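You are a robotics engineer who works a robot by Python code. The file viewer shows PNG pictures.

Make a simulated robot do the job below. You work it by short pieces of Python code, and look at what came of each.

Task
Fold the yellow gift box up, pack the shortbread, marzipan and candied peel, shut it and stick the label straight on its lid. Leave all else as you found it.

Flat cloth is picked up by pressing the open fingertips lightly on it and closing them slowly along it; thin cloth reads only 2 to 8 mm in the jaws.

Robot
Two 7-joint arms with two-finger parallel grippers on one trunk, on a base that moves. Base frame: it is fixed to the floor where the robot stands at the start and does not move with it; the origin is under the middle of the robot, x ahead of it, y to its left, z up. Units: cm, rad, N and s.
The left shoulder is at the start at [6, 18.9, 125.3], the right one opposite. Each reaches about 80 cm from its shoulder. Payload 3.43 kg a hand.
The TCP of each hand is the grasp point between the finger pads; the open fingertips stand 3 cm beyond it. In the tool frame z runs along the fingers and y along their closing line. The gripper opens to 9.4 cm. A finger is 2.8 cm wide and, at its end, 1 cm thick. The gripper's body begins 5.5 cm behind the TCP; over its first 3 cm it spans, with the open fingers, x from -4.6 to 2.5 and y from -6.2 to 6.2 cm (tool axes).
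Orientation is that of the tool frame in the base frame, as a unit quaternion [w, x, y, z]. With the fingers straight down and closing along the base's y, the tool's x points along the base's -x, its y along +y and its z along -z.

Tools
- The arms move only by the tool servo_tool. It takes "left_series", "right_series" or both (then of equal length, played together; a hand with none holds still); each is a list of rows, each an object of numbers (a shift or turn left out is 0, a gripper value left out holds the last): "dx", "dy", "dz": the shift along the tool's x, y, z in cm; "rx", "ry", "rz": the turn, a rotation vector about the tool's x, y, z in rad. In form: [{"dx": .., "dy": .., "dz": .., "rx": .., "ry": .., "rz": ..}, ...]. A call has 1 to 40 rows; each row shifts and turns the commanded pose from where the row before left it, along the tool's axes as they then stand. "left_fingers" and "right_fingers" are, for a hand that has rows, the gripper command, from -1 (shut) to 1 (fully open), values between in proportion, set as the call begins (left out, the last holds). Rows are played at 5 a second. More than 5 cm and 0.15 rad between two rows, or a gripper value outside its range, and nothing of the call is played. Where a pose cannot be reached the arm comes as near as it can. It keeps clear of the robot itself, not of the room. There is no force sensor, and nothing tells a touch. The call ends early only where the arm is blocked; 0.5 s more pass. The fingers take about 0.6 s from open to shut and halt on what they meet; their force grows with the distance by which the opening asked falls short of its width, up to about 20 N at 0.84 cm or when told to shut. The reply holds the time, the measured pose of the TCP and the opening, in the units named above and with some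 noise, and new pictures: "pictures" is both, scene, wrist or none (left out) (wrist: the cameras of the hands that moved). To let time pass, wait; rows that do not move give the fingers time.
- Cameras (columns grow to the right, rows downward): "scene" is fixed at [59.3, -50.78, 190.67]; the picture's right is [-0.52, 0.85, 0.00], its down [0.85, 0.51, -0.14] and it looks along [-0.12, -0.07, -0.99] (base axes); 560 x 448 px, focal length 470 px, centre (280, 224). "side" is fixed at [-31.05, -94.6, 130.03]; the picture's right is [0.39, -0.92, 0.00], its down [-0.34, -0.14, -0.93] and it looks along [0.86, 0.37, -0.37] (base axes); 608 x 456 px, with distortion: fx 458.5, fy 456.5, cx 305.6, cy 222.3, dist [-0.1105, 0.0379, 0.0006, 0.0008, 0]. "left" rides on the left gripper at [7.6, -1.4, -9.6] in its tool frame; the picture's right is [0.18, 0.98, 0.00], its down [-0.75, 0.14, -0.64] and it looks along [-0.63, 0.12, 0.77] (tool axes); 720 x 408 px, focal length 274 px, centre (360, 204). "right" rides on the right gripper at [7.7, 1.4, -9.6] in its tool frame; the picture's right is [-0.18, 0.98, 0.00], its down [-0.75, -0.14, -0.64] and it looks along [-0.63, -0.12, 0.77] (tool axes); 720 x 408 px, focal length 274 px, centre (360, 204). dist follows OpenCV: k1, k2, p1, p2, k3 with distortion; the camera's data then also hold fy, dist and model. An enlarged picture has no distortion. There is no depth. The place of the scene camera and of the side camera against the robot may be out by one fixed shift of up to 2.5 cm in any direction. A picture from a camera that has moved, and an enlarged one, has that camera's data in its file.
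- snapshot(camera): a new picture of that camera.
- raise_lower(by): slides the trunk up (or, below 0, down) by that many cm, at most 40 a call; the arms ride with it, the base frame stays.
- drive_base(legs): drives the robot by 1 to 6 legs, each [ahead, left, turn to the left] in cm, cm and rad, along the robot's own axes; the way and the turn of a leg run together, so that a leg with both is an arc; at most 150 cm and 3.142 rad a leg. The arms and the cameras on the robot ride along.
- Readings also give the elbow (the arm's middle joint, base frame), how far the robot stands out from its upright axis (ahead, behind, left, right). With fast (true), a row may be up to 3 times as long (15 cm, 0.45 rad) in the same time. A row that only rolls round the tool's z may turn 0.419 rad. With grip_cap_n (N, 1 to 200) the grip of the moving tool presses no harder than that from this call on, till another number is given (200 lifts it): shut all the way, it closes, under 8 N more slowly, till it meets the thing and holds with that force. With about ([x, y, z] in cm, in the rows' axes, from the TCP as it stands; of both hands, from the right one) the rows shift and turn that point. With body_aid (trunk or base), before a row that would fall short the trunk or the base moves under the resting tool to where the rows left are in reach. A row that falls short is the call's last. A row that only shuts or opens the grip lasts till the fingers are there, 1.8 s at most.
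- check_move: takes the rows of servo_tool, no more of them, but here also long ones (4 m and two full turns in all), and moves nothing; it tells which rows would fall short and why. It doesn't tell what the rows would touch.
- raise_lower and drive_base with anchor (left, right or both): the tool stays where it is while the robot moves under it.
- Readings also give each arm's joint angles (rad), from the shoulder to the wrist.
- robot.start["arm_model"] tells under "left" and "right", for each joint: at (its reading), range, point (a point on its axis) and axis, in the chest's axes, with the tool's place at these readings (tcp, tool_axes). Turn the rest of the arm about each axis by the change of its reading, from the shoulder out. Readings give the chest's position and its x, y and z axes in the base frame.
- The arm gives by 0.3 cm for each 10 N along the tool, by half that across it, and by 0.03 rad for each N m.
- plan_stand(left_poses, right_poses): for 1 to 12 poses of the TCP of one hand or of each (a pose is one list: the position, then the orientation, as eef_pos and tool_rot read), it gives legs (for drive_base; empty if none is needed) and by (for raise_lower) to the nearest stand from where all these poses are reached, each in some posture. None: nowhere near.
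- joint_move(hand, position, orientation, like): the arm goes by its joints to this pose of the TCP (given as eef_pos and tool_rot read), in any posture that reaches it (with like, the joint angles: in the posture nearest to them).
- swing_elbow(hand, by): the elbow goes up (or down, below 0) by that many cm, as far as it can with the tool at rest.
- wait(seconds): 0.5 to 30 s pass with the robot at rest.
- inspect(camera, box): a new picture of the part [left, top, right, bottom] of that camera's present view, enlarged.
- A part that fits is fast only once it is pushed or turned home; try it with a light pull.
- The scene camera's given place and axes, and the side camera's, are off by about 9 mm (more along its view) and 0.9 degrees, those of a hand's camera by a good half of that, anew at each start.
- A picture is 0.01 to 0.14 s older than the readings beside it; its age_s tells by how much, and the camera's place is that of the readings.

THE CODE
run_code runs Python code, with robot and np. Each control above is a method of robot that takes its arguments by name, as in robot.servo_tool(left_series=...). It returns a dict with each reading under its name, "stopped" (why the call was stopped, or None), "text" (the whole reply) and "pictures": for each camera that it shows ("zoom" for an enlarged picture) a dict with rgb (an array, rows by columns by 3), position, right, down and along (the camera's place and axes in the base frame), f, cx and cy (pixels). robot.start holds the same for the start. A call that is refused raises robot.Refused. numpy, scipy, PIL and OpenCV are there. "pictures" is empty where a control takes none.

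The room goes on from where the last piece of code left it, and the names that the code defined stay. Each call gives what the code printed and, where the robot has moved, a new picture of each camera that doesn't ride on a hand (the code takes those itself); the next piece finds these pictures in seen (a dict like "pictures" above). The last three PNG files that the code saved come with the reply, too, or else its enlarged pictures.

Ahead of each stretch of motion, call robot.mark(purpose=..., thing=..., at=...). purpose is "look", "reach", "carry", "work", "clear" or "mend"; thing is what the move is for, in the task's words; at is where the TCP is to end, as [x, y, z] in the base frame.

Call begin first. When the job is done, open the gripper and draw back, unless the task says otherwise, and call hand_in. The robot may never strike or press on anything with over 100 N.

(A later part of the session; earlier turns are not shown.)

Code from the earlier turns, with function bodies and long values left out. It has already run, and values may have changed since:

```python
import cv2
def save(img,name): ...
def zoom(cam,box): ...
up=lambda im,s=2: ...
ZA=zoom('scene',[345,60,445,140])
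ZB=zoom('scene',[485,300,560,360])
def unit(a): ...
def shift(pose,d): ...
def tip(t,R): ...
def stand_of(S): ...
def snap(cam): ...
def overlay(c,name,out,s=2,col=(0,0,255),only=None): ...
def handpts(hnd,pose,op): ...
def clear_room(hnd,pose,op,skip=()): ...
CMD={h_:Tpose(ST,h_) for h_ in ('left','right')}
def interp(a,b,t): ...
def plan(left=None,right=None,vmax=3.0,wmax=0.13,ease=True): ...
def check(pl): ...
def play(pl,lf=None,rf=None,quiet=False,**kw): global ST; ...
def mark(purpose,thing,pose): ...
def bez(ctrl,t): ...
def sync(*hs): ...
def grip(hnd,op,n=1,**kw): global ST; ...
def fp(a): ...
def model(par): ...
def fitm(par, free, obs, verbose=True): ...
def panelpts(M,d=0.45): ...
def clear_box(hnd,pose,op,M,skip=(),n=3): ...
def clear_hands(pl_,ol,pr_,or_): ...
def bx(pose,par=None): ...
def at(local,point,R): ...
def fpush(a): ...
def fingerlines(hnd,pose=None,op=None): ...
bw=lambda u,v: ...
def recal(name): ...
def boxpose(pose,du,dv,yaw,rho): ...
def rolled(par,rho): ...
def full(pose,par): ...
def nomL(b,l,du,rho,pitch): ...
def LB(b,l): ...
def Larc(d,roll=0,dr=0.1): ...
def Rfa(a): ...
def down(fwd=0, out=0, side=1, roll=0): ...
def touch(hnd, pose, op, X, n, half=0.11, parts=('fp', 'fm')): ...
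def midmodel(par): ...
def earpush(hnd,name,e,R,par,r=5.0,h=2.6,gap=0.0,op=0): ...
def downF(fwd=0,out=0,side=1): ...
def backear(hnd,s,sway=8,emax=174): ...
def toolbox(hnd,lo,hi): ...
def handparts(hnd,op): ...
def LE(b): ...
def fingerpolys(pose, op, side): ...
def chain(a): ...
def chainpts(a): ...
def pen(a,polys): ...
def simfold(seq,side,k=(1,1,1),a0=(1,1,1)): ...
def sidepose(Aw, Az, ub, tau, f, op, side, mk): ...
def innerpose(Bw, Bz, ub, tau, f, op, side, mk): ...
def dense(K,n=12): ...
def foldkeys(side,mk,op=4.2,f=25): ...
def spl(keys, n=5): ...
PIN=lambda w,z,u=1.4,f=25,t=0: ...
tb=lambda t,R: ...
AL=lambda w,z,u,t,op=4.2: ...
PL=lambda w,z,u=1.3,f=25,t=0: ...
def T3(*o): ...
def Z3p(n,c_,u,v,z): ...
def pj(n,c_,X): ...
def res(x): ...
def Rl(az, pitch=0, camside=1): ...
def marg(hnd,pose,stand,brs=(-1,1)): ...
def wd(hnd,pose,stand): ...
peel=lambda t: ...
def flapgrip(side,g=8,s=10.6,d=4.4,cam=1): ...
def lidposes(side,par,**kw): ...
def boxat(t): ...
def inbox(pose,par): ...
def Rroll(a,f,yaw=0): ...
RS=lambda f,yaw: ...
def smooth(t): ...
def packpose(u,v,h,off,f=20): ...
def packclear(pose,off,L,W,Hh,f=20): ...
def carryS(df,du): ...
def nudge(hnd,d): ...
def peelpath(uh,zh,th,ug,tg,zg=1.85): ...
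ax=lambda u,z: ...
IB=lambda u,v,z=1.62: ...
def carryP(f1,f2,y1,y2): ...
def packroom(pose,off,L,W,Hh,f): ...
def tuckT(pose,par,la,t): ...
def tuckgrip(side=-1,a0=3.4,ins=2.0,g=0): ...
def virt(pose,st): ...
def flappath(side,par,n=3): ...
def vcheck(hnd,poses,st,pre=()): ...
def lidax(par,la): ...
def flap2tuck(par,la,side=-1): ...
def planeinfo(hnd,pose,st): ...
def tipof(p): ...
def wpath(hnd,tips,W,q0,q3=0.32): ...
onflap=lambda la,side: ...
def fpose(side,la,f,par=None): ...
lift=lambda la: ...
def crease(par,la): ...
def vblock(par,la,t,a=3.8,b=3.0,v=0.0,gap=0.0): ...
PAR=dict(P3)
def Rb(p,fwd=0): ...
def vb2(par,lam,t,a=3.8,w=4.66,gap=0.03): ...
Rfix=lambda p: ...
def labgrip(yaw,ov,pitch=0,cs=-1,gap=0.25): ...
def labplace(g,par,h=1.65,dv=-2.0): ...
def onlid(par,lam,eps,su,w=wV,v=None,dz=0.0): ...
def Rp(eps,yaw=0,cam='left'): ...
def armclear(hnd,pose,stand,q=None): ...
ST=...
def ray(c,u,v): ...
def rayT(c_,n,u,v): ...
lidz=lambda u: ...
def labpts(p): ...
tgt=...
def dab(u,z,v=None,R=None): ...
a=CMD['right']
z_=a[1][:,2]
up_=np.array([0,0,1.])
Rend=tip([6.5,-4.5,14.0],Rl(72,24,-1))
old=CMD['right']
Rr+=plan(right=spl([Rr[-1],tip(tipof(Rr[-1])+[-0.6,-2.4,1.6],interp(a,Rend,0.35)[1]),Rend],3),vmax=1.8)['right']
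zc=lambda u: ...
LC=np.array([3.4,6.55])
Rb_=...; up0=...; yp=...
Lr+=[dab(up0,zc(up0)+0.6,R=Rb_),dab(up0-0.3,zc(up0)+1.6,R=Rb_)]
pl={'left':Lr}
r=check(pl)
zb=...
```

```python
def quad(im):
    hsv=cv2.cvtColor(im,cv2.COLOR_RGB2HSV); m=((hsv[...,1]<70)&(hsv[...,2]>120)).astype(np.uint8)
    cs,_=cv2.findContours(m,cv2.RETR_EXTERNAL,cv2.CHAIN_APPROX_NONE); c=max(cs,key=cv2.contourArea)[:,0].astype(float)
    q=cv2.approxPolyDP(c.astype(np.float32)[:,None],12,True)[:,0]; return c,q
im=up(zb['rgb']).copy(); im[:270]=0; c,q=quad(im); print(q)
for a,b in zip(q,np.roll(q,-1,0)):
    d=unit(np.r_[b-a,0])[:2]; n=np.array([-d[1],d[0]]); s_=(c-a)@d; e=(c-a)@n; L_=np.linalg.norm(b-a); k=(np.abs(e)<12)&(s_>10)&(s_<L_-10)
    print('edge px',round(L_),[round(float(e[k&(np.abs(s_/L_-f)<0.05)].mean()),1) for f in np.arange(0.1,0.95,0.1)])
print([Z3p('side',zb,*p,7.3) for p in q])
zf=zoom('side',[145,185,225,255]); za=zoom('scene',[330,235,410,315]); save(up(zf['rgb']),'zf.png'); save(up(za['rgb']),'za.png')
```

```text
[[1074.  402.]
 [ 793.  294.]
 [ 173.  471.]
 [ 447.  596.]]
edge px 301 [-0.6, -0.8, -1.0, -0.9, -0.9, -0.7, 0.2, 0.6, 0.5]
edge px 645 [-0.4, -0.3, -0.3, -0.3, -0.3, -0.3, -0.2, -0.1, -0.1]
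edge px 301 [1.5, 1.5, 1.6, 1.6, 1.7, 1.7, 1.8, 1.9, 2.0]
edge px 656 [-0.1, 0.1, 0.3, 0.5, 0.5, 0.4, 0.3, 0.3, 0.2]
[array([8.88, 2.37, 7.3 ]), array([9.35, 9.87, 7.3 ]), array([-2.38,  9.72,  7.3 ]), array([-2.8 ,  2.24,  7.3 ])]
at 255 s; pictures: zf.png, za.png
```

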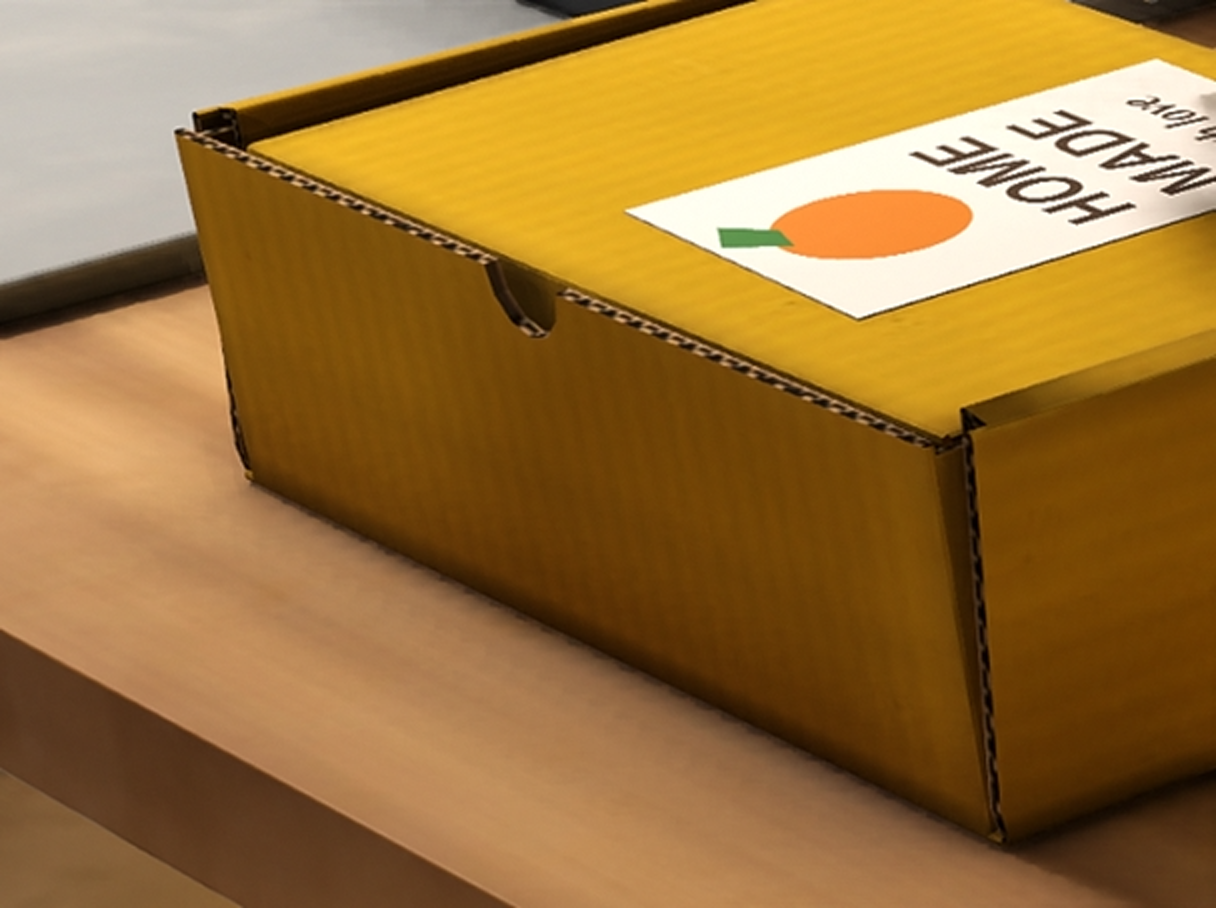

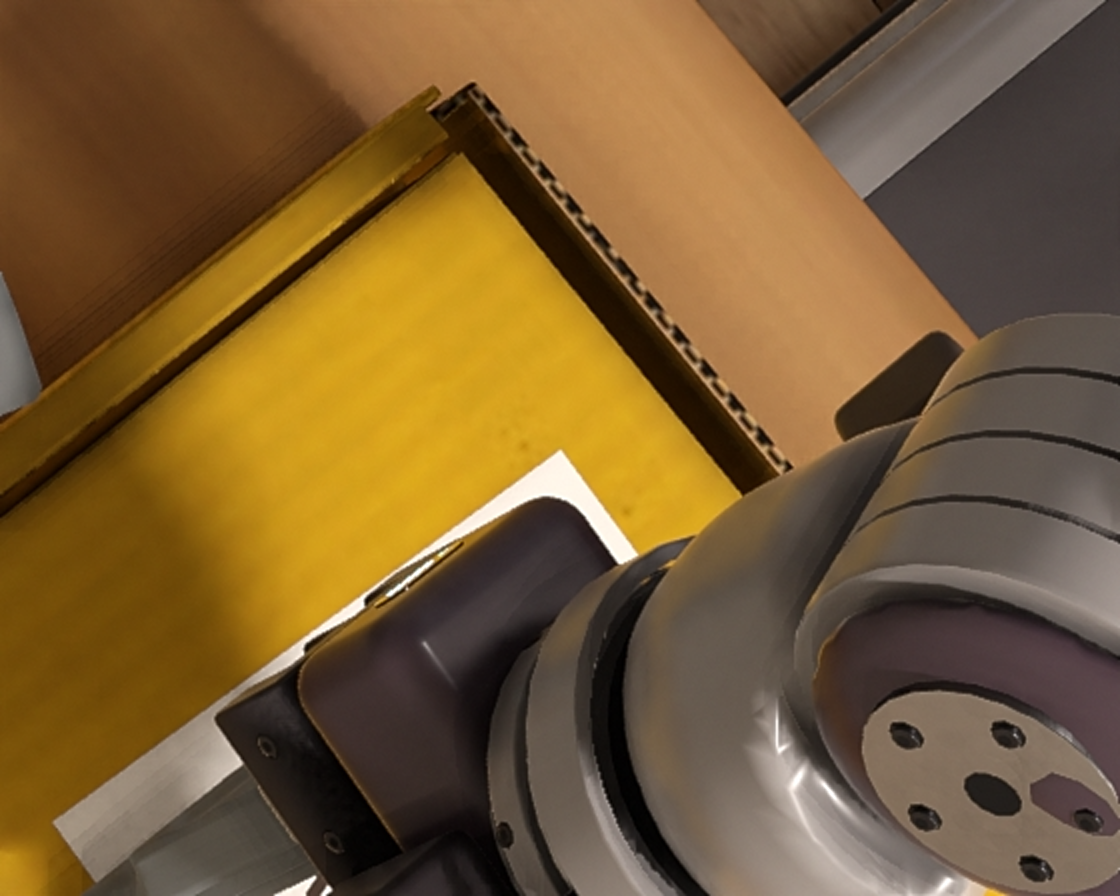

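```python
import inspect as _i
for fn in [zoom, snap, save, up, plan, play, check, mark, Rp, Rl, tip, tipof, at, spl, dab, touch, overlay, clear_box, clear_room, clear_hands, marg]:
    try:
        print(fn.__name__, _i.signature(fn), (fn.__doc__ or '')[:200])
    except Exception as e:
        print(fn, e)
print(PAR)
print(ST.keys() if hasattr(ST,'keys') else ST)
a=robot.inspect(camera='scene',box=[295,240,445,390])
b=robot.inspect(camera='side',box=[140,150,280,255])
from PIL import Image
Image.fromarray(a['pictures']['zoom']['rgb']).save('a.png')
Image.fromarray(b['pictures']['zoom']['rgb']).save('b.png')
c=robot.snapshot(camera='right')
Image.fromarray(c['pictures']['right']['rgb']).save('c.png')
```

```text
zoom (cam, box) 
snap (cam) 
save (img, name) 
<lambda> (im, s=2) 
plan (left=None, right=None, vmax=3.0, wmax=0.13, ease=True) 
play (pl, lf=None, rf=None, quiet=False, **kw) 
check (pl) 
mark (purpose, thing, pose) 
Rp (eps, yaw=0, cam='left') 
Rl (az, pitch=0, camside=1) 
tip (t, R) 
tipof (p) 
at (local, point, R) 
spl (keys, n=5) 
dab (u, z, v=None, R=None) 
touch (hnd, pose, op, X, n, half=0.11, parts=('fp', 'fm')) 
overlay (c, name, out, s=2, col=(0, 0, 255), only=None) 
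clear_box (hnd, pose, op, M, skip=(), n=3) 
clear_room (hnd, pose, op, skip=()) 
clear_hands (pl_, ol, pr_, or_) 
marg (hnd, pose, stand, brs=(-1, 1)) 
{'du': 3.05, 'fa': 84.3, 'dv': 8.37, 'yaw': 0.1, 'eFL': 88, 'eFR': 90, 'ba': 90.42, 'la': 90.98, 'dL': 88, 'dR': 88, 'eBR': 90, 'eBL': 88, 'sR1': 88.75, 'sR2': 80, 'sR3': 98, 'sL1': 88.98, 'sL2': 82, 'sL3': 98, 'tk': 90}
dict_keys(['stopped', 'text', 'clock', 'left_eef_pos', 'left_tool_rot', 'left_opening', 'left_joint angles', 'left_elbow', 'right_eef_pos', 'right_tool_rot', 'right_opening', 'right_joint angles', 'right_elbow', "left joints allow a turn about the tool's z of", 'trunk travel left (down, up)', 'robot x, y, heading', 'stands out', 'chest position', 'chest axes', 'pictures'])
at 255 s; pictures: a.png, b.png, c.png
```

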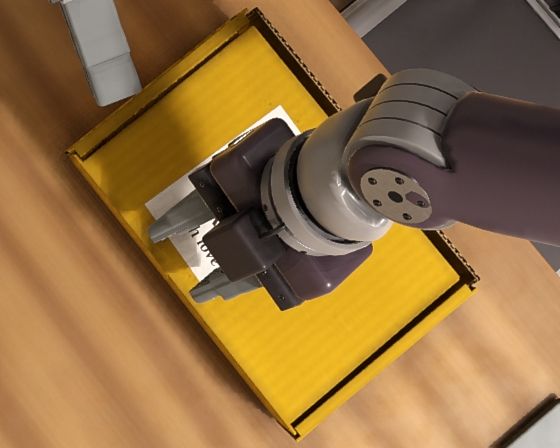

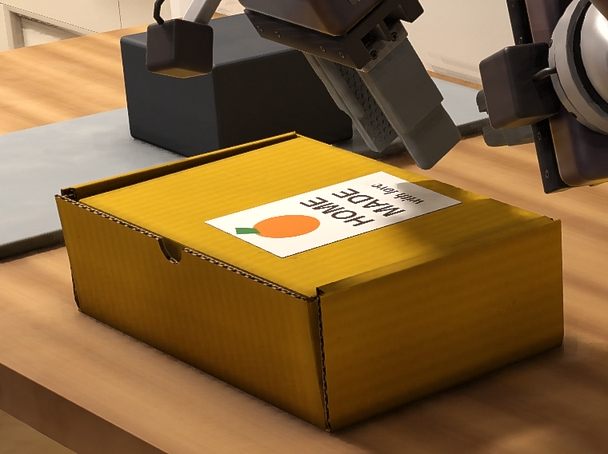

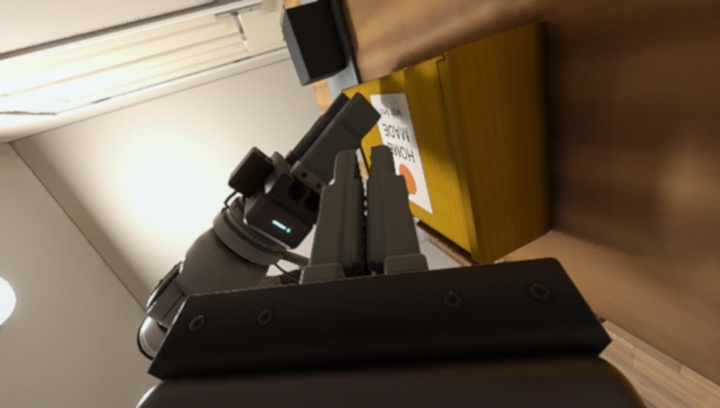

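```python
np.set_printoptions(precision=2,suppress=True)
print(CMD['left'][0],tipof(CMD['left']),CMD['right'][0],tipof(CMD['right']))
print(CMD['left'][1]); print(CMD['right'][1])
d=dab(8.0,zc(8.0)); print('dab',d[0],tipof(d)); print(d[1])
import dis
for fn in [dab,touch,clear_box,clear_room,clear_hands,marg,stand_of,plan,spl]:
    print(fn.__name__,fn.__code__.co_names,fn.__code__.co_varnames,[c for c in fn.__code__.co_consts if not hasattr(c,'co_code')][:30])
M=model(PAR) if model.__code__.co_argcount else None
print(type(M), list(M.keys()) if hasattr(M,'keys') else M)
```

```text
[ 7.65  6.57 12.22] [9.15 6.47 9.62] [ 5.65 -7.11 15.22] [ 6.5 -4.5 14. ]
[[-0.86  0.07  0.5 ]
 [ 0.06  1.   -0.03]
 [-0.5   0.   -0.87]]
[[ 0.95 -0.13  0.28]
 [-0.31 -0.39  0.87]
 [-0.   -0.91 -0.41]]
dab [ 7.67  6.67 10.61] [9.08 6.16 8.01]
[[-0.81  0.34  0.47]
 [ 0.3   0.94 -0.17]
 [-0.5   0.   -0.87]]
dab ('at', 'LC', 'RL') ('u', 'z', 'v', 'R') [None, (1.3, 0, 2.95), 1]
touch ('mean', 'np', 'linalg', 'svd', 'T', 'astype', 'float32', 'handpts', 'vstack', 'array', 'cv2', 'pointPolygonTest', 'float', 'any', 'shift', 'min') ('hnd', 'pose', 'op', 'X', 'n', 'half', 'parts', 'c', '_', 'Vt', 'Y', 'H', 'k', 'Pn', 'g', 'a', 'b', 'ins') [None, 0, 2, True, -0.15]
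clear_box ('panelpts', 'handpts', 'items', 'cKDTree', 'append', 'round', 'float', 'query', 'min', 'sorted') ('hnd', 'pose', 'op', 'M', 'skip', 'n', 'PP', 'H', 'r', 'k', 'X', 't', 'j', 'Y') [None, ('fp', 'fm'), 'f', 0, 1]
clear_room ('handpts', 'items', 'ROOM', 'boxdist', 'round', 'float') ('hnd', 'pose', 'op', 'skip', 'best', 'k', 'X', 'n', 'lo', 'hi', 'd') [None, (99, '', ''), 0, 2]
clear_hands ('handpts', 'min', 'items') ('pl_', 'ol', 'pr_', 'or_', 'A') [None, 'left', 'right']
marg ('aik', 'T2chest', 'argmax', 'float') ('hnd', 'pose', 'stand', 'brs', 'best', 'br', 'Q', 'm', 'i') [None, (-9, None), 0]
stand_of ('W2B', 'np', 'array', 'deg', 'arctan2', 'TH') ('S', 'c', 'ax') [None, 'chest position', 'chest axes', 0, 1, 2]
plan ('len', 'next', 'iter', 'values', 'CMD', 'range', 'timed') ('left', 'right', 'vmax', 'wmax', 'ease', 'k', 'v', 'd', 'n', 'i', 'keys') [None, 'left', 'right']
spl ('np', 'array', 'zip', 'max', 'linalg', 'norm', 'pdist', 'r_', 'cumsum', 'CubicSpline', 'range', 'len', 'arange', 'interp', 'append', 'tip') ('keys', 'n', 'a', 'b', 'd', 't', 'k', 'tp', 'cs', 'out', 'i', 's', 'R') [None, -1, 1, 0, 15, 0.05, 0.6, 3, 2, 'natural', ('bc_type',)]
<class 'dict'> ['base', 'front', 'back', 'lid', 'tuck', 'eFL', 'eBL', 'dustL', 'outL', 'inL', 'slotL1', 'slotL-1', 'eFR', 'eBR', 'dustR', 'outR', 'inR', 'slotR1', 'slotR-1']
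at 255 s; pictures: none, as the robot has not moved
```

```python
print(M['front'])
print(M['lid'])
print(M['outR'])
st=stand_of(ST); print(st)
for az in (30,40,50,60,72):
  for pit in (15,24,35,45):
    R=Rl(az,pit,-1)
    p=tip(np.array([-7.2,-0.8,6.2]),R)
    try:
        m=marg('right',p,st)
    except Exception as e:
        m=str(e)
    print(az,pit,np.round(m[0],2),np.round(m[1],2) if m[1] is not None else None,clear_room('right',p,0.65),clear_box('right',p,0.65,M)[:2],np.round(clear_hands(CMD['left'],3.57,p,0.65)[0],1))
```

```text
[[-4.42 -3.14  0.12]
 [-5.13 -3.14  7.24]
 [-5.15  7.36  7.24]
 [-5.05  8.36  6.24]
 [-5.15  9.36  7.24]
 [-5.17 19.86  7.24]
 [-4.46 19.86  0.12]]
[[10.62 -2.27  7.2 ]
 [-4.28 -2.29  6.84]
 [-4.31 19.01  6.84]
 [10.58 19.03  7.2 ]]
[[-4.68 -3.33  0.11]
 [-4.68 -3.49  7.26]
 [10.82 -3.46  7.26]
 [10.82 -3.31  0.11]]
(np.float64(-36.73597911692071), np.float64(26.140447807249338), np.float64(-0.01941132644497109), 109.68)
30 15 0.5 [ 1.37  0.25  0.96  2.07 -1.86 -1.27 -1.7 ] (4.78, 'body', 'table') [(1.1, 'fm', 'front'), (1.6, 'fm', 'eFR')] 9.0
30 24 0.39 [ 1.31  0.12  0.89  2.18 -1.81 -1.14 -1.62] (4.99, 'fp', 'table') [(0.9, 'fm', 'front'), (1.5, 'fm', 'eFR')] 8.7
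30 35 0.29 [ 1.19 -0.03  0.81  2.27 -1.78 -0.98 -1.47] (5.11, 'fp', 'table') [(0.7, 'fm', 'front'), (1.5, 'fm', 'eFR')] 7.2
30 45 0.18 [ 1.06 -0.06  0.64  2.38 -1.75 -0.8  -1.33] (5.26, 'fp', 'table') [(0.6, 'fm', 'front'), (1.4, 'fm', 'lid')] 5.6
40 15 0.57 [ 1.3   0.25  0.96  1.93 -2.   -1.31 -1.57] (4.07, 'body', 'table') [(0.9, 'fm', 'front'), (1.4, 'fp', 'front')] 9.1
40 24 0.49 [ 1.25  0.19  0.82  2.08 -1.97 -1.17 -1.53] (4.99, 'fp', 'table') [(0.8, 'fm', 'front'), (1.4, 'fp', 'front')] 9.0
40 35 0.35 [ 1.16  0.1   0.7   2.21 -1.94 -1.   -1.42] (5.11, 'fp', 'table') [(0.6, 'fm', 'front'), (1.5, 'fm', 'lid')] 7.7
40 45 0.26 [ 1.04  0.03  0.59  2.31 -1.94 -0.84 -1.28] (5.26, 'fp', 'table') [(0.5, 'fm', 'front'), (1.3, 'fm', 'lid')] 6.0
50 15 0.64 [ 1.23  0.33  0.89  1.84 -2.12 -1.35 -1.49] (3.61, 'body', 'table') [(0.8, 'fm', 'front'), (1.2, 'fp', 'front')] 9.2
50 24 0.57 [ 1.19  0.26  0.78  1.97 -2.11 -1.22 -1.45] (4.99, 'fp', 'table') [(0.7, 'fm', 'front'), (1.2, 'fp', 'front')] 9.1
50 35 0.44 [ 1.11  0.13  0.72  2.08 -2.11 -1.06 -1.34] (5.11, 'fp', 'table') [(0.5, 'fm', 'front'), (1.3, 'fp', 'front')] 8.1
50 45 0.33 [ 1.01  0.02  0.67  2.15 -2.13 -0.92 -1.2 ] (5.26, 'fp', 'table') [(0.4, 'fm', 'front'), (1.3, 'fm', 'lid')] 6.4
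60 15 0.62 [ 1.15  0.48  0.69  1.84 -2.22 -1.39 -1.46] (3.57, 'body', 'table') [(0.7, 'fm', 'front'), (1.0, 'fp', 'front')] 9.3
60 24 0.62 [ 1.12  0.31  0.76  1.86 -2.23 -1.28 -1.38] (4.99, 'fp', 'table') [(0.6, 'fm', 'front'), (1.1, 'fp', 'front')] 9.2
60 35 0.54 [ 1.05  0.25  0.6   2.03 -2.23 -1.11 -1.32] (5.11, 'fp', 'table') [(0.5, 'fm', 'front'), (1.1, 'fp', 'front')] 8.5
60 45 0.41 [ 0.97  0.1   0.62  2.07 -2.26 -0.98 -1.19] (5.26, 'fp', 'table') [(0.4, 'fm', 'front'), (1.1, 'fp', 'front')] 6.8
72 15 0.52 [ 1.06  0.59  0.58  1.76 -2.35 -1.46 -1.41] (3.57, 'body', 'table') [(0.7, 'fm', 'front'), (0.9, 'fp', 'front')] 9.4
72 24 0.51 [ 1.03  0.49  0.53  1.86 -2.35 -1.33 -1.37] (4.99, 'fp', 'table') [(0.6, 'fm', 'front'), (0.9, 'fp', 'front')] 9.4
72 35 0.5 [ 0.98  0.41  0.42  2.01 -2.36 -1.16 -1.31] (5.11, 'fp', 'table') [(0.5, 'fm', 'front'), (0.9, 'fp', 'front')] 8.7
72 45 0.46 [ 0.91  0.21  0.53  2.   -2.4  -1.05 -1.2 ] (5.26, 'fp', 'table') [(0.5, 'fm', 'front'), (1.0, 'fp', 'front')] 7.0
at 255 s; pictures: none, as the robot has not moved
```

```python
RR=Rl(66,24,-1)
def wall_gap(pose,fa):
    P=dict(PAR); P['fa']=fa
    F=model(P)['front']
    a=F[0]; e=F[-1]-F[0]; e/=np.linalg.norm(e); w=F[1]-F[0]; w/=np.linalg.norm(w)
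    n=np.cross(e,w); n=-n if n[0]>0 else n      # outward
    H=handpts('right',pose,0.65)
    X=np.vstack([H['fp'],H['fm']])
    ok=((X-a)@e>0)&((X-a)@w<7.15)
    g=(X[ok]-a)@n-0.11
    i=g.argmin()
    return g[i],X[ok][i]
for u in (-7.2,-6.6,-6.2,-6.0,-5.8):
    p=tip(np.array([u,-0.3,6.0]),RR)
    print(u,[ (fa,np.round(wall_gap(p,fa)[0],2)) for fa in (84.3,90)],wall_gap(p,90)[1],clear_box('right',p,0.65,M)[:4])
R0=CMD['right'][1]
keys=[CMD['right'],tip(np.array([-1.5,-3.6,13.0]),Rl(70,24,-1)),tip(np.array([-7.0,-1.6,10.0]),Rl(67,24,-1)),tip(np.array([-7.6,-0.5,6.8]),RR),tip(np.array([-7.1,-0.3,6.0]),RR)]
path=spl(keys,4)
Lp=(CMD['left'][0]+np.array([0,0,-1.85]),CMD['left'][1])
print(len(path))
for p in path:
    print(tipof(p),clear_room('right',p,0.65),clear_box('right',p,0.65,M)[:2],np.round(clear_hands(CMD['left'],3.57,p,0.65)[0],1),np.round(marg('right',p,st)[0],2))
H=handpts('left',Lp,3.57); X=np.vstack([H['fp'],H['fm']]); i=X[:,2].argmin(); print('L low',X[i],zc(X[i][0]))
```

```text
-7.2 [(84.3, np.float64(0.54)), (90, np.float64(1.17))] [-5.7  -0.38  7.21] [(0.6, 'fm', 'front'), (1.0, 'fp', 'front'), (1.5, 'fm', 'eFR')]
-6.6 [(84.3, np.float64(-0.14)), (90, np.float64(0.57))] [-5.1  -0.38  7.21] [(0.1, 'fm', 'front'), (0.4, 'fp', 'front'), (0.9, 'fm', 'lid')]
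-6.2 [(84.3, np.float64(-0.54)), (90, np.float64(0.17))] [-4.7  -0.38  7.21] [(0.1, 'fm', 'front'), (0.1, 'fp', 'front'), (0.5, 'fm', 'lid')]
-6.0 [(84.3, np.float64(-0.74)), (90, np.float64(-0.03))] [-4.5  -0.38  7.21] [(0.1, 'fm', 'front'), (0.1, 'fp', 'front'), (0.3, 'fm', 'lid')]
-5.8 [(84.3, np.float64(-0.94)), (90, np.float64(-0.23))] [-4.3  -0.38  7.21] [(0.1, 'fm', 'front'), (0.1, 'fm', 'lid'), (0.1, 'fp', 'front')]
16
[ 4.47 -4.37 13.85] (3.82, 'cam', 'card2') [(5.4, 'fp', 'inR'), (5.5, 'fp', 'outR')] 5.4 0.46
[ 2.45 -4.2  13.66] (5.81, 'cam', 'card2') [(5.2, 'fp', 'inR'), (5.2, 'fp', 'outR')] 5.5 0.47
[ 0.46 -3.95 13.39] (7.89, 'cam', 'card2') [(4.9, 'fp', 'inR'), (4.9, 'fp', 'outR')] 5.9 0.48
[-1.5 -3.6 13. ] (9.39, 'cam', 'card1') [(4.4, 'fp', 'inR'), (4.5, 'fp', 'outR')] 6.4 0.5
[-3.18 -3.18 12.52] (10.7, 'cam', 'card1') [(3.9, 'fp', 'inR'), (4.1, 'fp', 'front')] 6.5 0.52
[-4.73 -2.68 11.89] (10.68, 'fp', 'table') [(3.3, 'fp', 'inR'), (3.4, 'fp', 'front')] 6.2 0.54
[-6.03 -2.14 11.06] (9.85, 'fp', 'table') [(2.6, 'fp', 'front'), (2.6, 'fp', 'inR')] 6.3 0.54
[-7.  -1.6 10. ] (8.79, 'fp', 'table') [(1.7, 'fp', 'front'), (1.9, 'fp', 'eFR')] 6.9 0.53
[-7.42 -1.26  9.16] (7.95, 'fp', 'table') [(1.4, 'fp', 'front'), (1.6, 'fp', 'eFR')] 7.3 0.54
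[-7.65 -0.95  8.29] (7.08, 'fp', 'table') [(1.4, 'fp', 'front'), (1.7, 'fp', 'eFR')] 7.8 0.55
[-7.7  -0.69  7.47] (6.26, 'fp', 'table') [(1.3, 'fm', 'front'), (1.3, 'fp', 'front')] 8.3 0.56
[-7.6 -0.5  6.8] (5.59, 'fp', 'table') [(1.1, 'fm', 'front'), (1.3, 'fp', 'front')] 8.7 0.57
[-7.5  -0.43  6.56] (5.35, 'fp', 'table') [(1.0, 'fm', 'front'), (1.2, 'fp', 'front')] 8.9 0.57
[-7.38 -0.38  6.35] (5.14, 'fp', 'table') [(0.8, 'fm', 'front'), (1.2, 'fp', 'front')] 9.0 0.57
[-7.24 -0.34  6.17] (4.96, 'fp', 'table') [(0.6, 'fm', 'front'), (1.0, 'fp', 'front')] 9.1 0.58
[-7.1 -0.3  6. ] (4.79, 'fp', 'table') [(0.5, 'fm', 'front'), (0.9, 'fp', 'front')] 9.2 0.58
L low [8.06 8.33 7.07] 7.403765759126518
at 255 s; pictures: none, as the robot has not moved
```

```python
keys=[CMD['right'],tip(np.array([-1.5,-3.6,13.0]),Rl(70,24,-1)),tip(np.array([-7.0,-1.6,9.8]),Rl(67,24,-1)),tip(np.array([-7.6,-0.5,6.5]),RR),tip(np.array([-7.15,-0.3,5.6]),RR)]
path=spl(keys,4)
n=len(path)
L0=CMD['left']
lpath=[(L0[0]+np.array([0,0,-1.8*min(1,(i+1)/(n-2))]),L0[1]) for i in range(n)]
pl=plan(left=lpath,right=path,vmax=2.6,wmax=0.1)
t=check(pl); print(t)
print({k:len(v) for k,v in pl.items()} if hasattr(pl,'items') else len(pl))
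```

```text
check: every row is in reach
{'stopped': None, 'text': 'every row is in reach', 'every row is in reach': '', 'pictures': {}}
{'left': 9, 'right': 9}
at 255 s; pictures: scene, side
```

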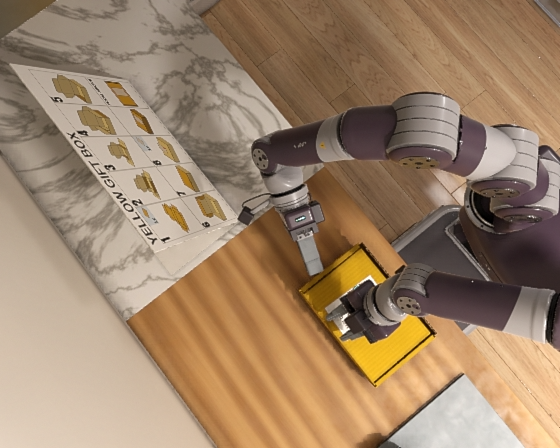

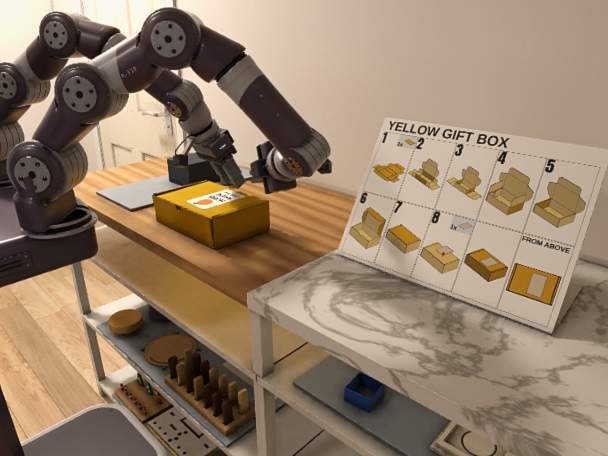

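```python
pl=plan(left=lpath,right=path,vmax=2.1,wmax=0.1)
t=check(pl); assert t['text'].startswith('every')
mark('reach','front wall of the yellow gift box',path[-1])
r=play(pl)
a=robot.inspect(camera='scene',box=[295,240,445,390])
b=robot.inspect(camera='side',box=[140,150,280,255])
Image.fromarray(a['pictures']['zoom']['rgb']).save('a.png')
Image.fromarray(b['pictures']['zoom']['rgb']).save('b.png')
c=robot.snapshot(camera='right')
Image.fromarray(c['pictures']['right']['rgb']).save('c.png')
print(CMD['left'][0],CMD['right'][0])
```

```text
check: every row is in reach
t 257.5 stopped None stand [-36.82  26.12  -0.02 109.57]
  left tcp [ 7.66  6.51 10.63] tip [9.16 6.39 8.04] z [ 0.5  -0.04 -0.86] y [ 0.07  1.   -0.  ] open 3.59 q [-0.93  0.7   0.09  1.46  2.46 -0.65 -1.78]
  right tcp [-8.33 -2.62  6.87] tip [-7.21 -0.11  5.67] z [ 0.37  0.84 -0.4 ] y [-0.17 -0.36 -0.92] open 0.65 q [ 1.07  0.55  0.4   2.03 -2.27 -1.25 -1.44]
  err left [ 0.01 -0.06  0.21] rot [-0.2 -0.1 -0.2] rows 11
  err right [-0.07  0.18  0.05] rot [ 0.4  0.1 -0.1] rows 11
[ 7.65  6.57 10.42] [-8.26 -2.8   6.82]
at 257 s; pictures: scene, side, a.png, b.png, c.png
```

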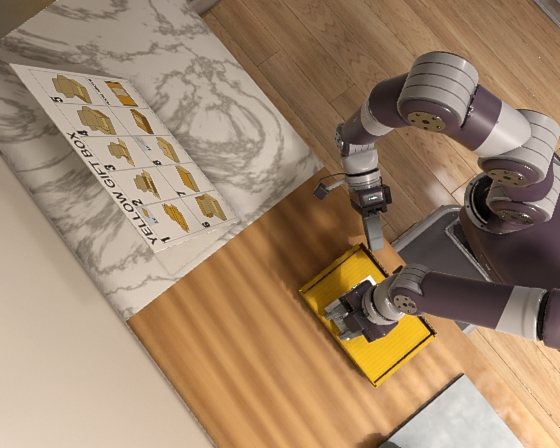

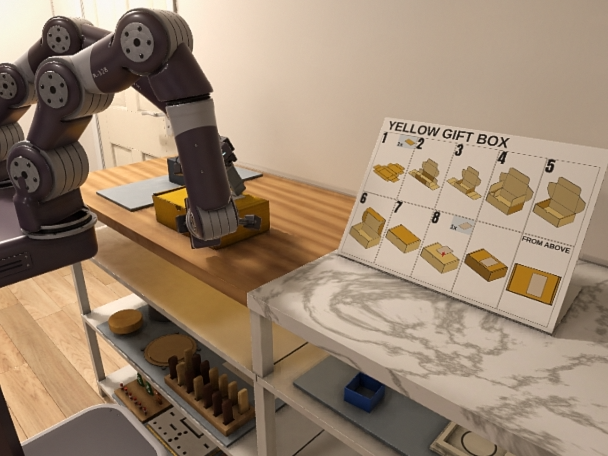

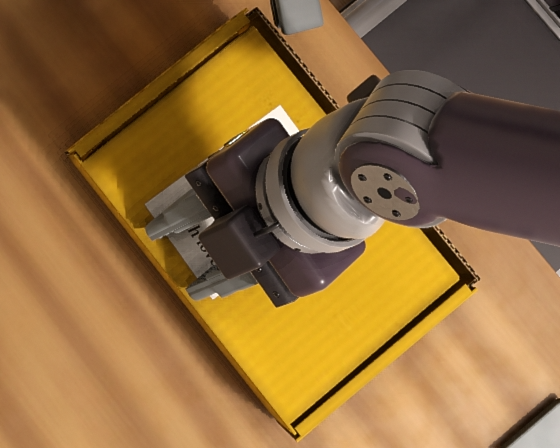

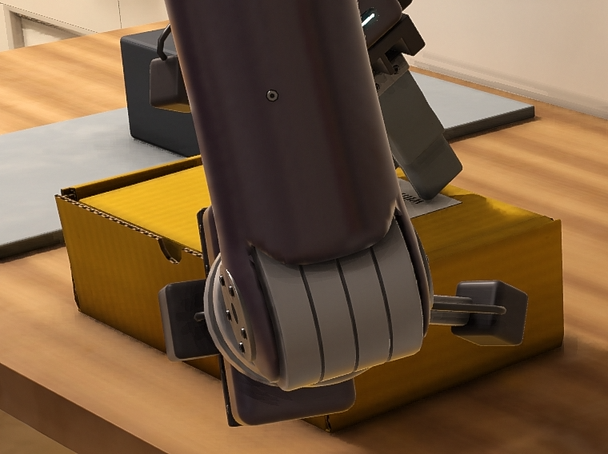

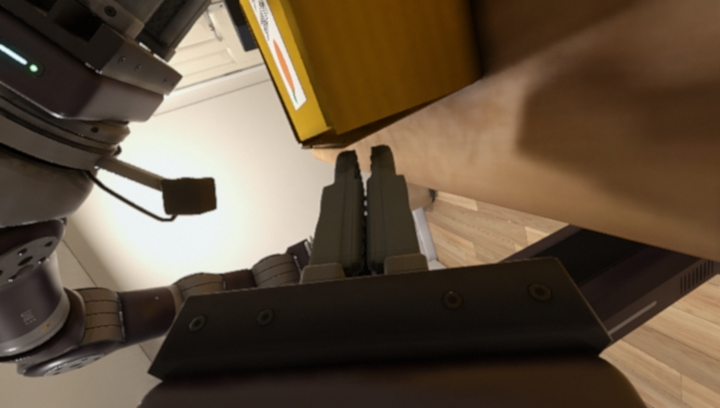

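```python
tgt=tip(np.array([-5.95,-0.3,5.6]),RR)
pl=plan(right=[tgt],vmax=0.4,wmax=0.1)
t=check(pl); assert t['text'].startswith('every')
mark('work','front wall of the yellow gift box',tgt)
r=play(pl)
a=robot.inspect(camera='scene',box=[295,240,445,390])
b=robot.inspect(camera='side',box=[140,150,280,255])
Image.fromarray(a['pictures']['zoom']['rgb']).save('a.png')
Image.fromarray(b['pictures']['zoom']['rgb']).save('b.png')
c=robot.snapshot(camera='right')
Image.fromarray(c['pictures']['right']['rgb']).save('c.png')
```

```text
check: every row is in reach
t 258.7 stopped None stand [-36.86  26.1   -0.02 109.56]
  left tcp [ 7.62  6.5  10.63] tip [9.12 6.38 8.04] z [ 0.5  -0.04 -0.86] y [ 0.07  1.   -0.  ] open 3.59 q [-0.93  0.7   0.09  1.46  2.46 -0.65 -1.78]
  right tcp [-7.27 -2.54  6.93] tip [-6.16 -0.02  5.73] z [ 0.37  0.84 -0.4 ] y [-0.17 -0.37 -0.92] open 0.65 q [ 1.04  0.56  0.4   2.01 -2.24 -1.26 -1.42]
  err right [-0.2   0.27  0.11] rot [0.4 0.  0.1] rows 5
at 259 s; pictures: scene, side, a.png, b.png, c.png
```

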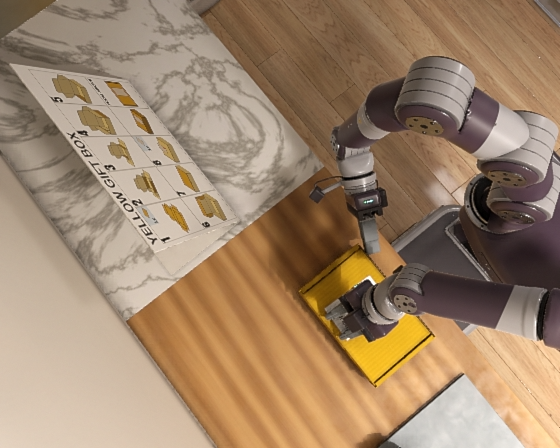

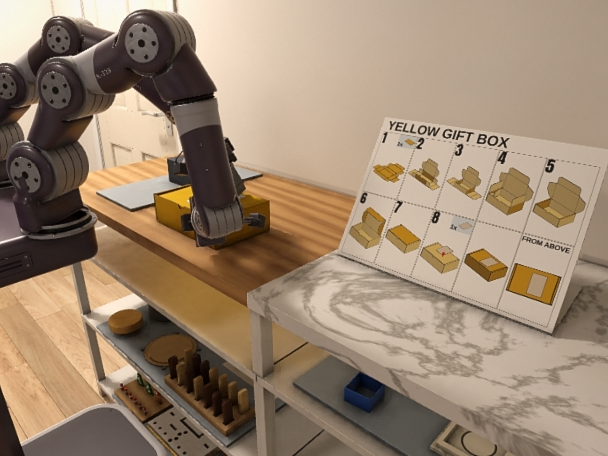

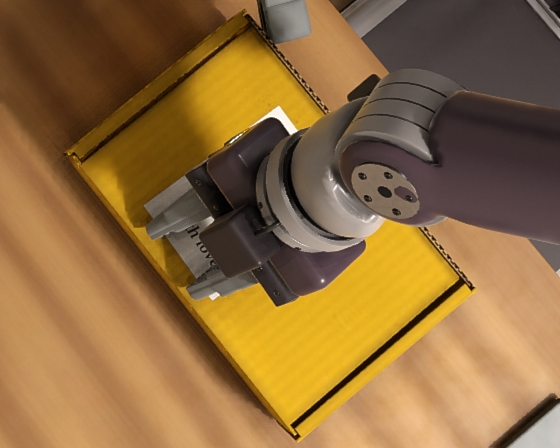

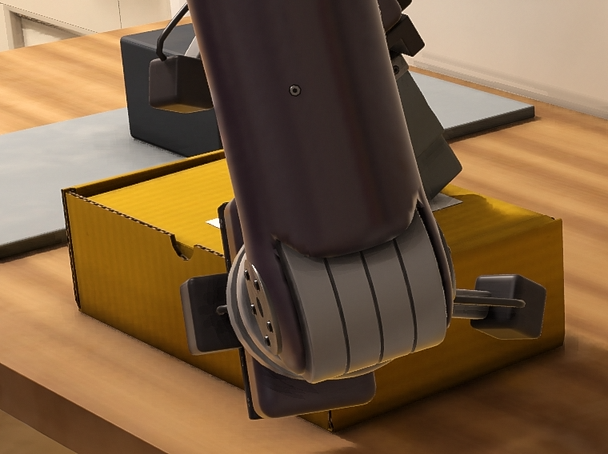

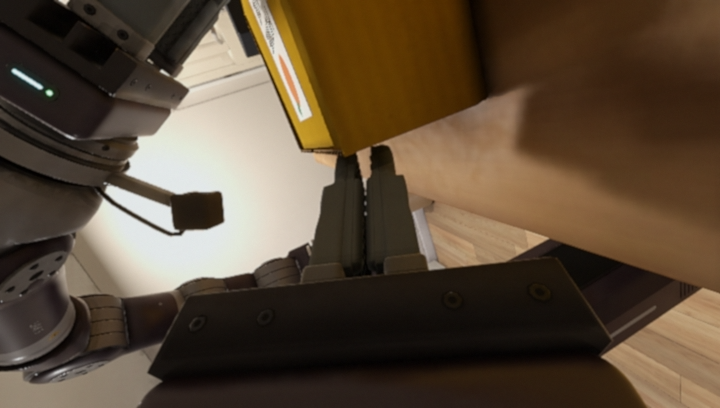

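```python
p1=tip(np.array([-7.3,-0.6,5.8]),RR); p2=tip(np.array([-9.2,-2.0,8.5]),RR)
pl=plan(right=spl([CMD['right'],p1,p2],3),vmax=1.4,wmax=0.1)
t=check(pl); assert t['text'].startswith('every')
mark('clear','front wall of the yellow gift box',p2)
r=play(pl)
a=robot.inspect(camera='scene',box=[295,240,445,390])
b=robot.inspect(camera='side',box=[140,150,280,255])
Image.fromarray(a['pictures']['zoom']['rgb']).save('a.png')
Image.fromarray(b['pictures']['zoom']['rgb']).save('b.png')
c=robot.snapshot(camera='right')
Image.fromarray(c['pictures']['right']['rgb']).save('c.png')
```

```text
check: every row is in reach
t 260.1 stopped None stand [-36.84  26.11  -0.02 109.56]
  left tcp [ 7.62  6.5  10.63] tip [9.13 6.38 8.04] z [ 0.5  -0.04 -0.86] y [ 0.07  1.   -0.  ] open 3.56 q [-0.93  0.7   0.09  1.46  2.47 -0.65 -1.78]
  right tcp [-10.44  -4.35   9.9 ] tip [-9.33 -1.85  8.69] z [ 0.37  0.84 -0.4 ] y [-0.17 -0.37 -0.92] open 0.65 q [ 1.15  0.48  0.36  2.05 -2.37 -1.33 -1.38]
  err right [-0.13  0.15  0.18] rot [ 0.3  0.1 -0.2] rows 5
at 260 s; pictures: scene, side, a.png, b.png, c.png
```

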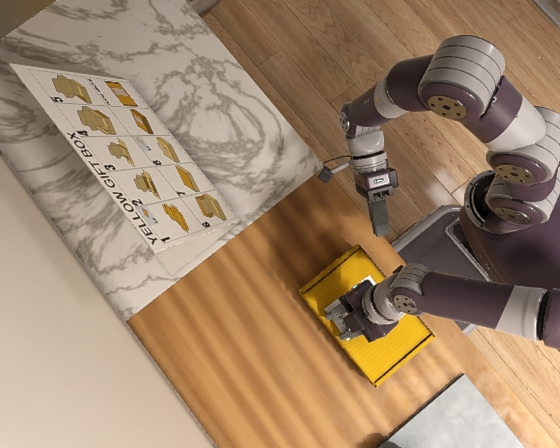

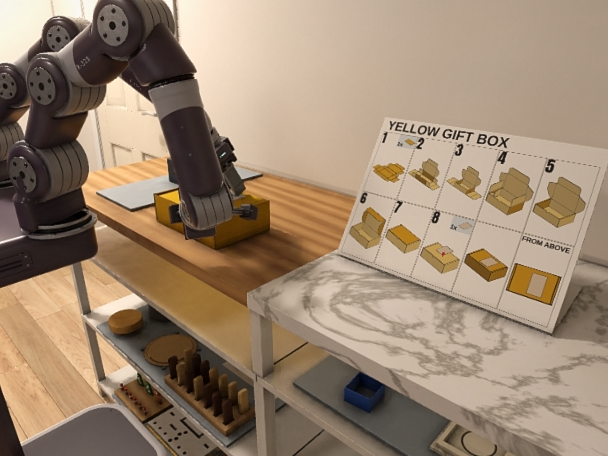

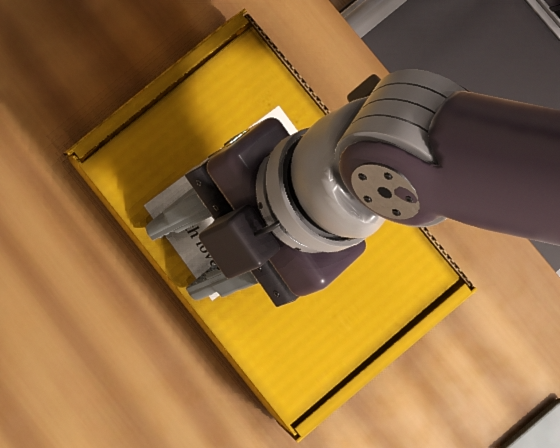

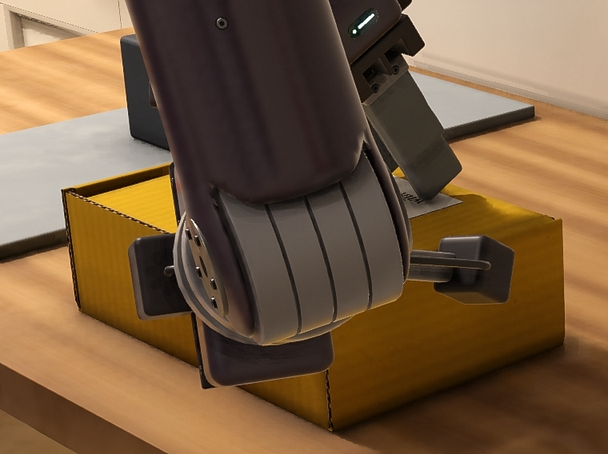

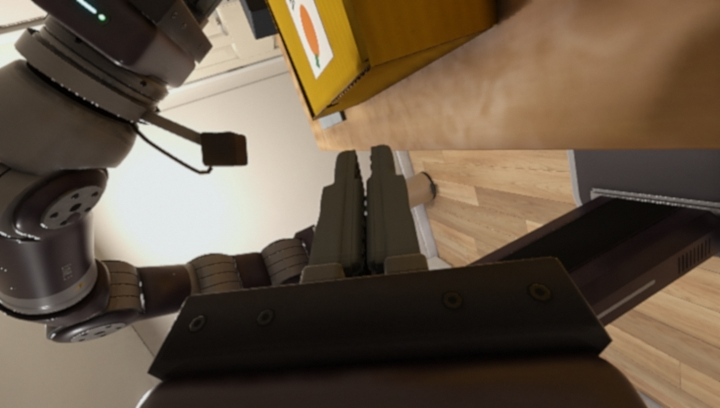

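```python
L0=CMD['left']; R0=CMD['right']
l1=(L0[0]+np.array([-0.5,0.3,5.0]),L0[1])
r1=tip(np.array([-9.8,-4.5,14.0]),Rl(62,27,-1))
l2=tip(np.array([5.0,15.0,20.0]),Rp(58,0,'under')); l3=tip(np.array([2.0,25.0,24.0]),Rp(55,4,'under'))
r2=tip(np.array([-9.5,-8.0,19.0]),Rl(55,30,-1)); r3=tip(np.array([-8.5,-11.0,23.0]),Rl(48,33,-1))
st=stand_of(ST)
for h,ps in (('left',[l1,l2,l3]),('right',[r1,r2,r3])):
    for p in ps:
        m=marg(h,p,st); print(h,tipof(p),np.round(m[0],2),np.round(m[1],2),clear_room(h,p,9.4),clear_box(h,p,9.4,M)[:1])
pl1=plan(left=[(L0[0]+np.array([0,0,2.0]),L0[1]),l1],right=[interp(R0,r1,0.4),r1],vmax=3.0,wmax=0.12)
t=check(pl1); assert t['text'].startswith('every')
sv=dict(CMD)
CMD['left']=l1; CMD['right']=r1
pl2=plan(left=spl([l1,l2,l3],3),right=spl([r1,r2,r3],3),vmax=4.0,wmax=0.12)
CMD.update(sv)
plall={h:list(pl1[h])+list(pl2[h]) for h in pl1}
t=check(plall); print(t['text'],{h:len(v) for h,v in plall.items()})
```

```text
left [ 8.65  6.77 12.82] 0.29 [-0.93  0.49  0.34  1.26  2.57 -0.77 -1.92] (12.12, 'fm', 'table') [(5.0, 'fm', 'lid')]
left [ 5. 15. 20.] 0.33 [-0.91  0.1   0.42  1.53  2.53 -0.82 -1.87] (19.26, 'fm', 'table') [(11.9, 'fp', 'inL')]
left [ 2. 25. 24.] 0.18 [-0.82 -0.13  0.24  1.94  2.47 -0.8  -1.84] (20.32, 'fp', 'disp') [(15.8, 'fm', 'inL')]
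right [-9.8 -4.5 14. ] 0.46 [ 1.21  0.26  0.42  1.98 -2.4  -1.44 -1.21] (8.92, 'fp', 'table') [(6.4, 'fp', 'front')]
right [-9.5 -8.  19. ] 0.47 [ 1.27  0.15  0.37  1.92 -2.39 -1.53 -1.04] (14.06, 'fp', 'table') [(11.5, 'fp', 'outR')]
right [ -8.5 -11.   23. ] 0.4 [ 1.3   0.11  0.29  1.87 -2.35 -1.56 -0.87] (18.22, 'fp', 'table') [(15.7, 'fp', 'front')]
check: every row is in reach
check: every row is in reach
every row is in reach {'left': 11, 'right': 11}
at 260 s; pictures: scene, side
```

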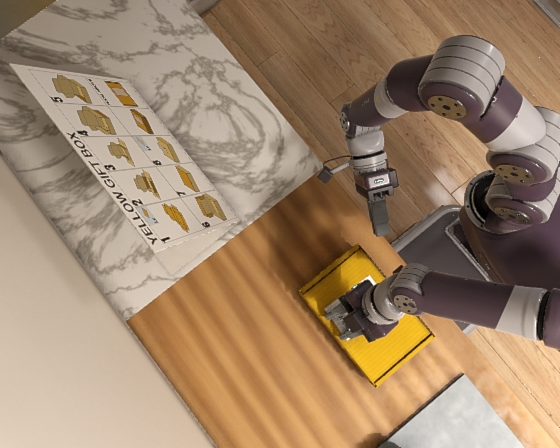

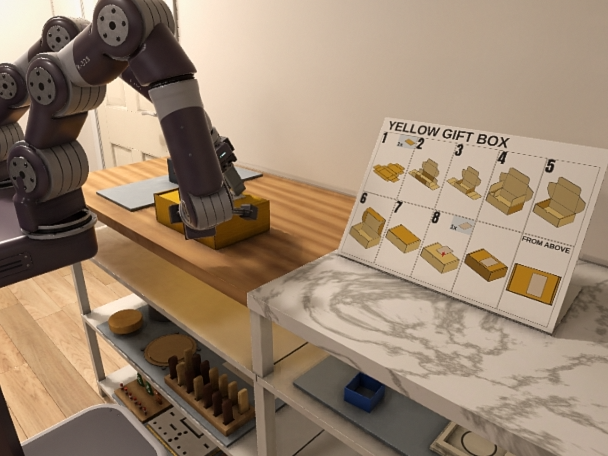

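```python
print(CMD['left'][0],CMD['right'][0])
mark('clear','yellow gift box',l3)
pl1=plan(left=[(L0[0]+np.array([0,0,2.0]),L0[1]),l1],right=[interp(R0,r1,0.4),r1],vmax=3.0,wmax=0.12)
r=play(pl1,rf=9.4)
assert r['stopped'] is None
pl2=plan(left=spl([l1,l2,l3],3),right=spl([r1,r2,r3],3),vmax=4.0,wmax=0.12)
r=play(pl2,lf=9.4,rf=9.4)
a=robot.inspect(camera='scene',box=[295,240,445,390])
b=robot.inspect(camera='side',box=[140,150,280,255])
ZA,ZB=a['pictures']['zoom'],b['pictures']['zoom']
Image.fromarray(ZA['rgb']).save('a.png')
Image.fromarray(ZB['rgb']).save('b.png')
c=robot.snapshot(camera='left')
Image.fromarray(c['pictures']['left']['rgb']).save('c.png')
```

```text
[ 7.65  6.57 10.42] [-10.31  -4.5    9.72]
t 261.4 stopped None stand [-36.85  26.1   -0.02 109.56]
  left tcp [ 7.3   6.8  15.54] tip [ 8.8   6.68 12.95] z [ 0.5  -0.04 -0.86] y [ 0.07  1.   -0.  ] open 3.56 q [-0.93  0.63  0.04  1.46  2.55 -0.74 -1.89]
  right tcp [-11.2   -6.77  15.36] tip [-9.96 -4.41 14.  ] z [ 0.41  0.79 -0.45] y [-0.21 -0.4  -0.89] open 9.4 q [ 1.22  0.34  0.27  2.08 -2.41 -1.42 -1.24]
  err left [ 0.15 -0.08  0.12] rot [-0.2 -0.1 -0.2] rows 4
  err right [-0.15  0.09 -0.  ] rot [0.  0.1 0.3] rows 4
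Traceback (most recent call last):
  File "code202", line 6, in <module>
    assert r['stopped'] is None
           ~^^^^^^^^^^^
TypeError: 'bool' object is not subscriptable
at 261 s; pictures: scene, side
```

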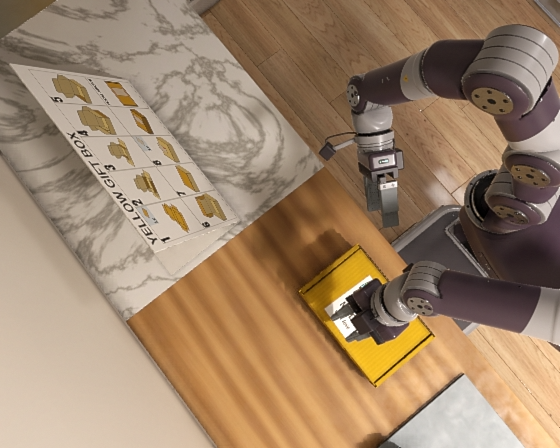

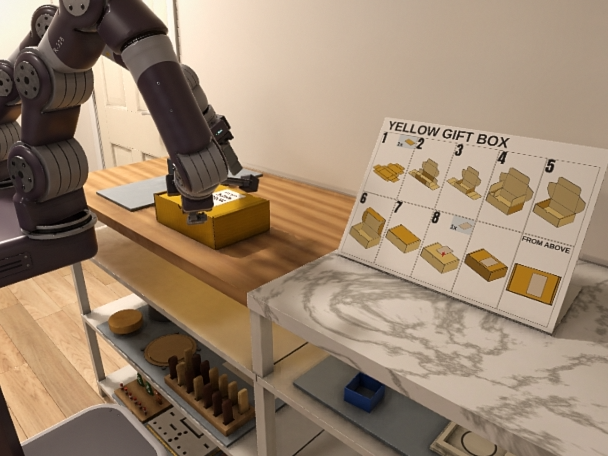

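```python
pl2=plan(left=spl([l1,l2,l3],3),right=spl([r1,r2,r3],3),vmax=4.0,wmax=0.12)
t=check(pl2); assert t['text'].startswith('every')
mark('clear','yellow gift box',l3)
ok=play(pl2,lf=9.4,rf=9.4)
a=robot.inspect(camera='scene',box=[295,240,445,390])
b=robot.inspect(camera='side',box=[140,150,280,255])
ZA,ZB=a['pictures']['zoom'],b['pictures']['zoom']
Image.fromarray(ZA['rgb']).save('a.png')
Image.fromarray(ZB['rgb']).save('b.png')
c=robot.snapshot(camera='left')
Image.fromarray(c['pictures']['left']['rgb']).save('c.png')
```

```text
check: every row is in reach
t 263.9 stopped None stand [-36.82  26.35  -0.02 109.53]
  left tcp [ 0.34 24.96 26.42] tip [ 2.06 25.06 23.96] z [ 0.57  0.04 -0.82] y [-0.07  1.   -0.01] open 9.39 q [-0.82 -0.04  0.07  2.05  2.46 -0.78 -1.82]
  right tcp [-10.39 -12.76  24.66] tip [ -8.7  -10.89  23.03] z [ 0.56  0.62 -0.54] y [-0.36 -0.4  -0.84] open 9.4 q [ 1.3   0.2   0.11  1.97 -2.36 -1.55 -0.89]
  err left [ 0.05  0.08 -0.04] rot [-0.3 -0.1 -0.1] rows 7
  err right [-0.2   0.11  0.03] rot [ 0.1 -0.1 -0.1] rows 7
at 264 s; pictures: scene, side, a.png, b.png, c.png
```

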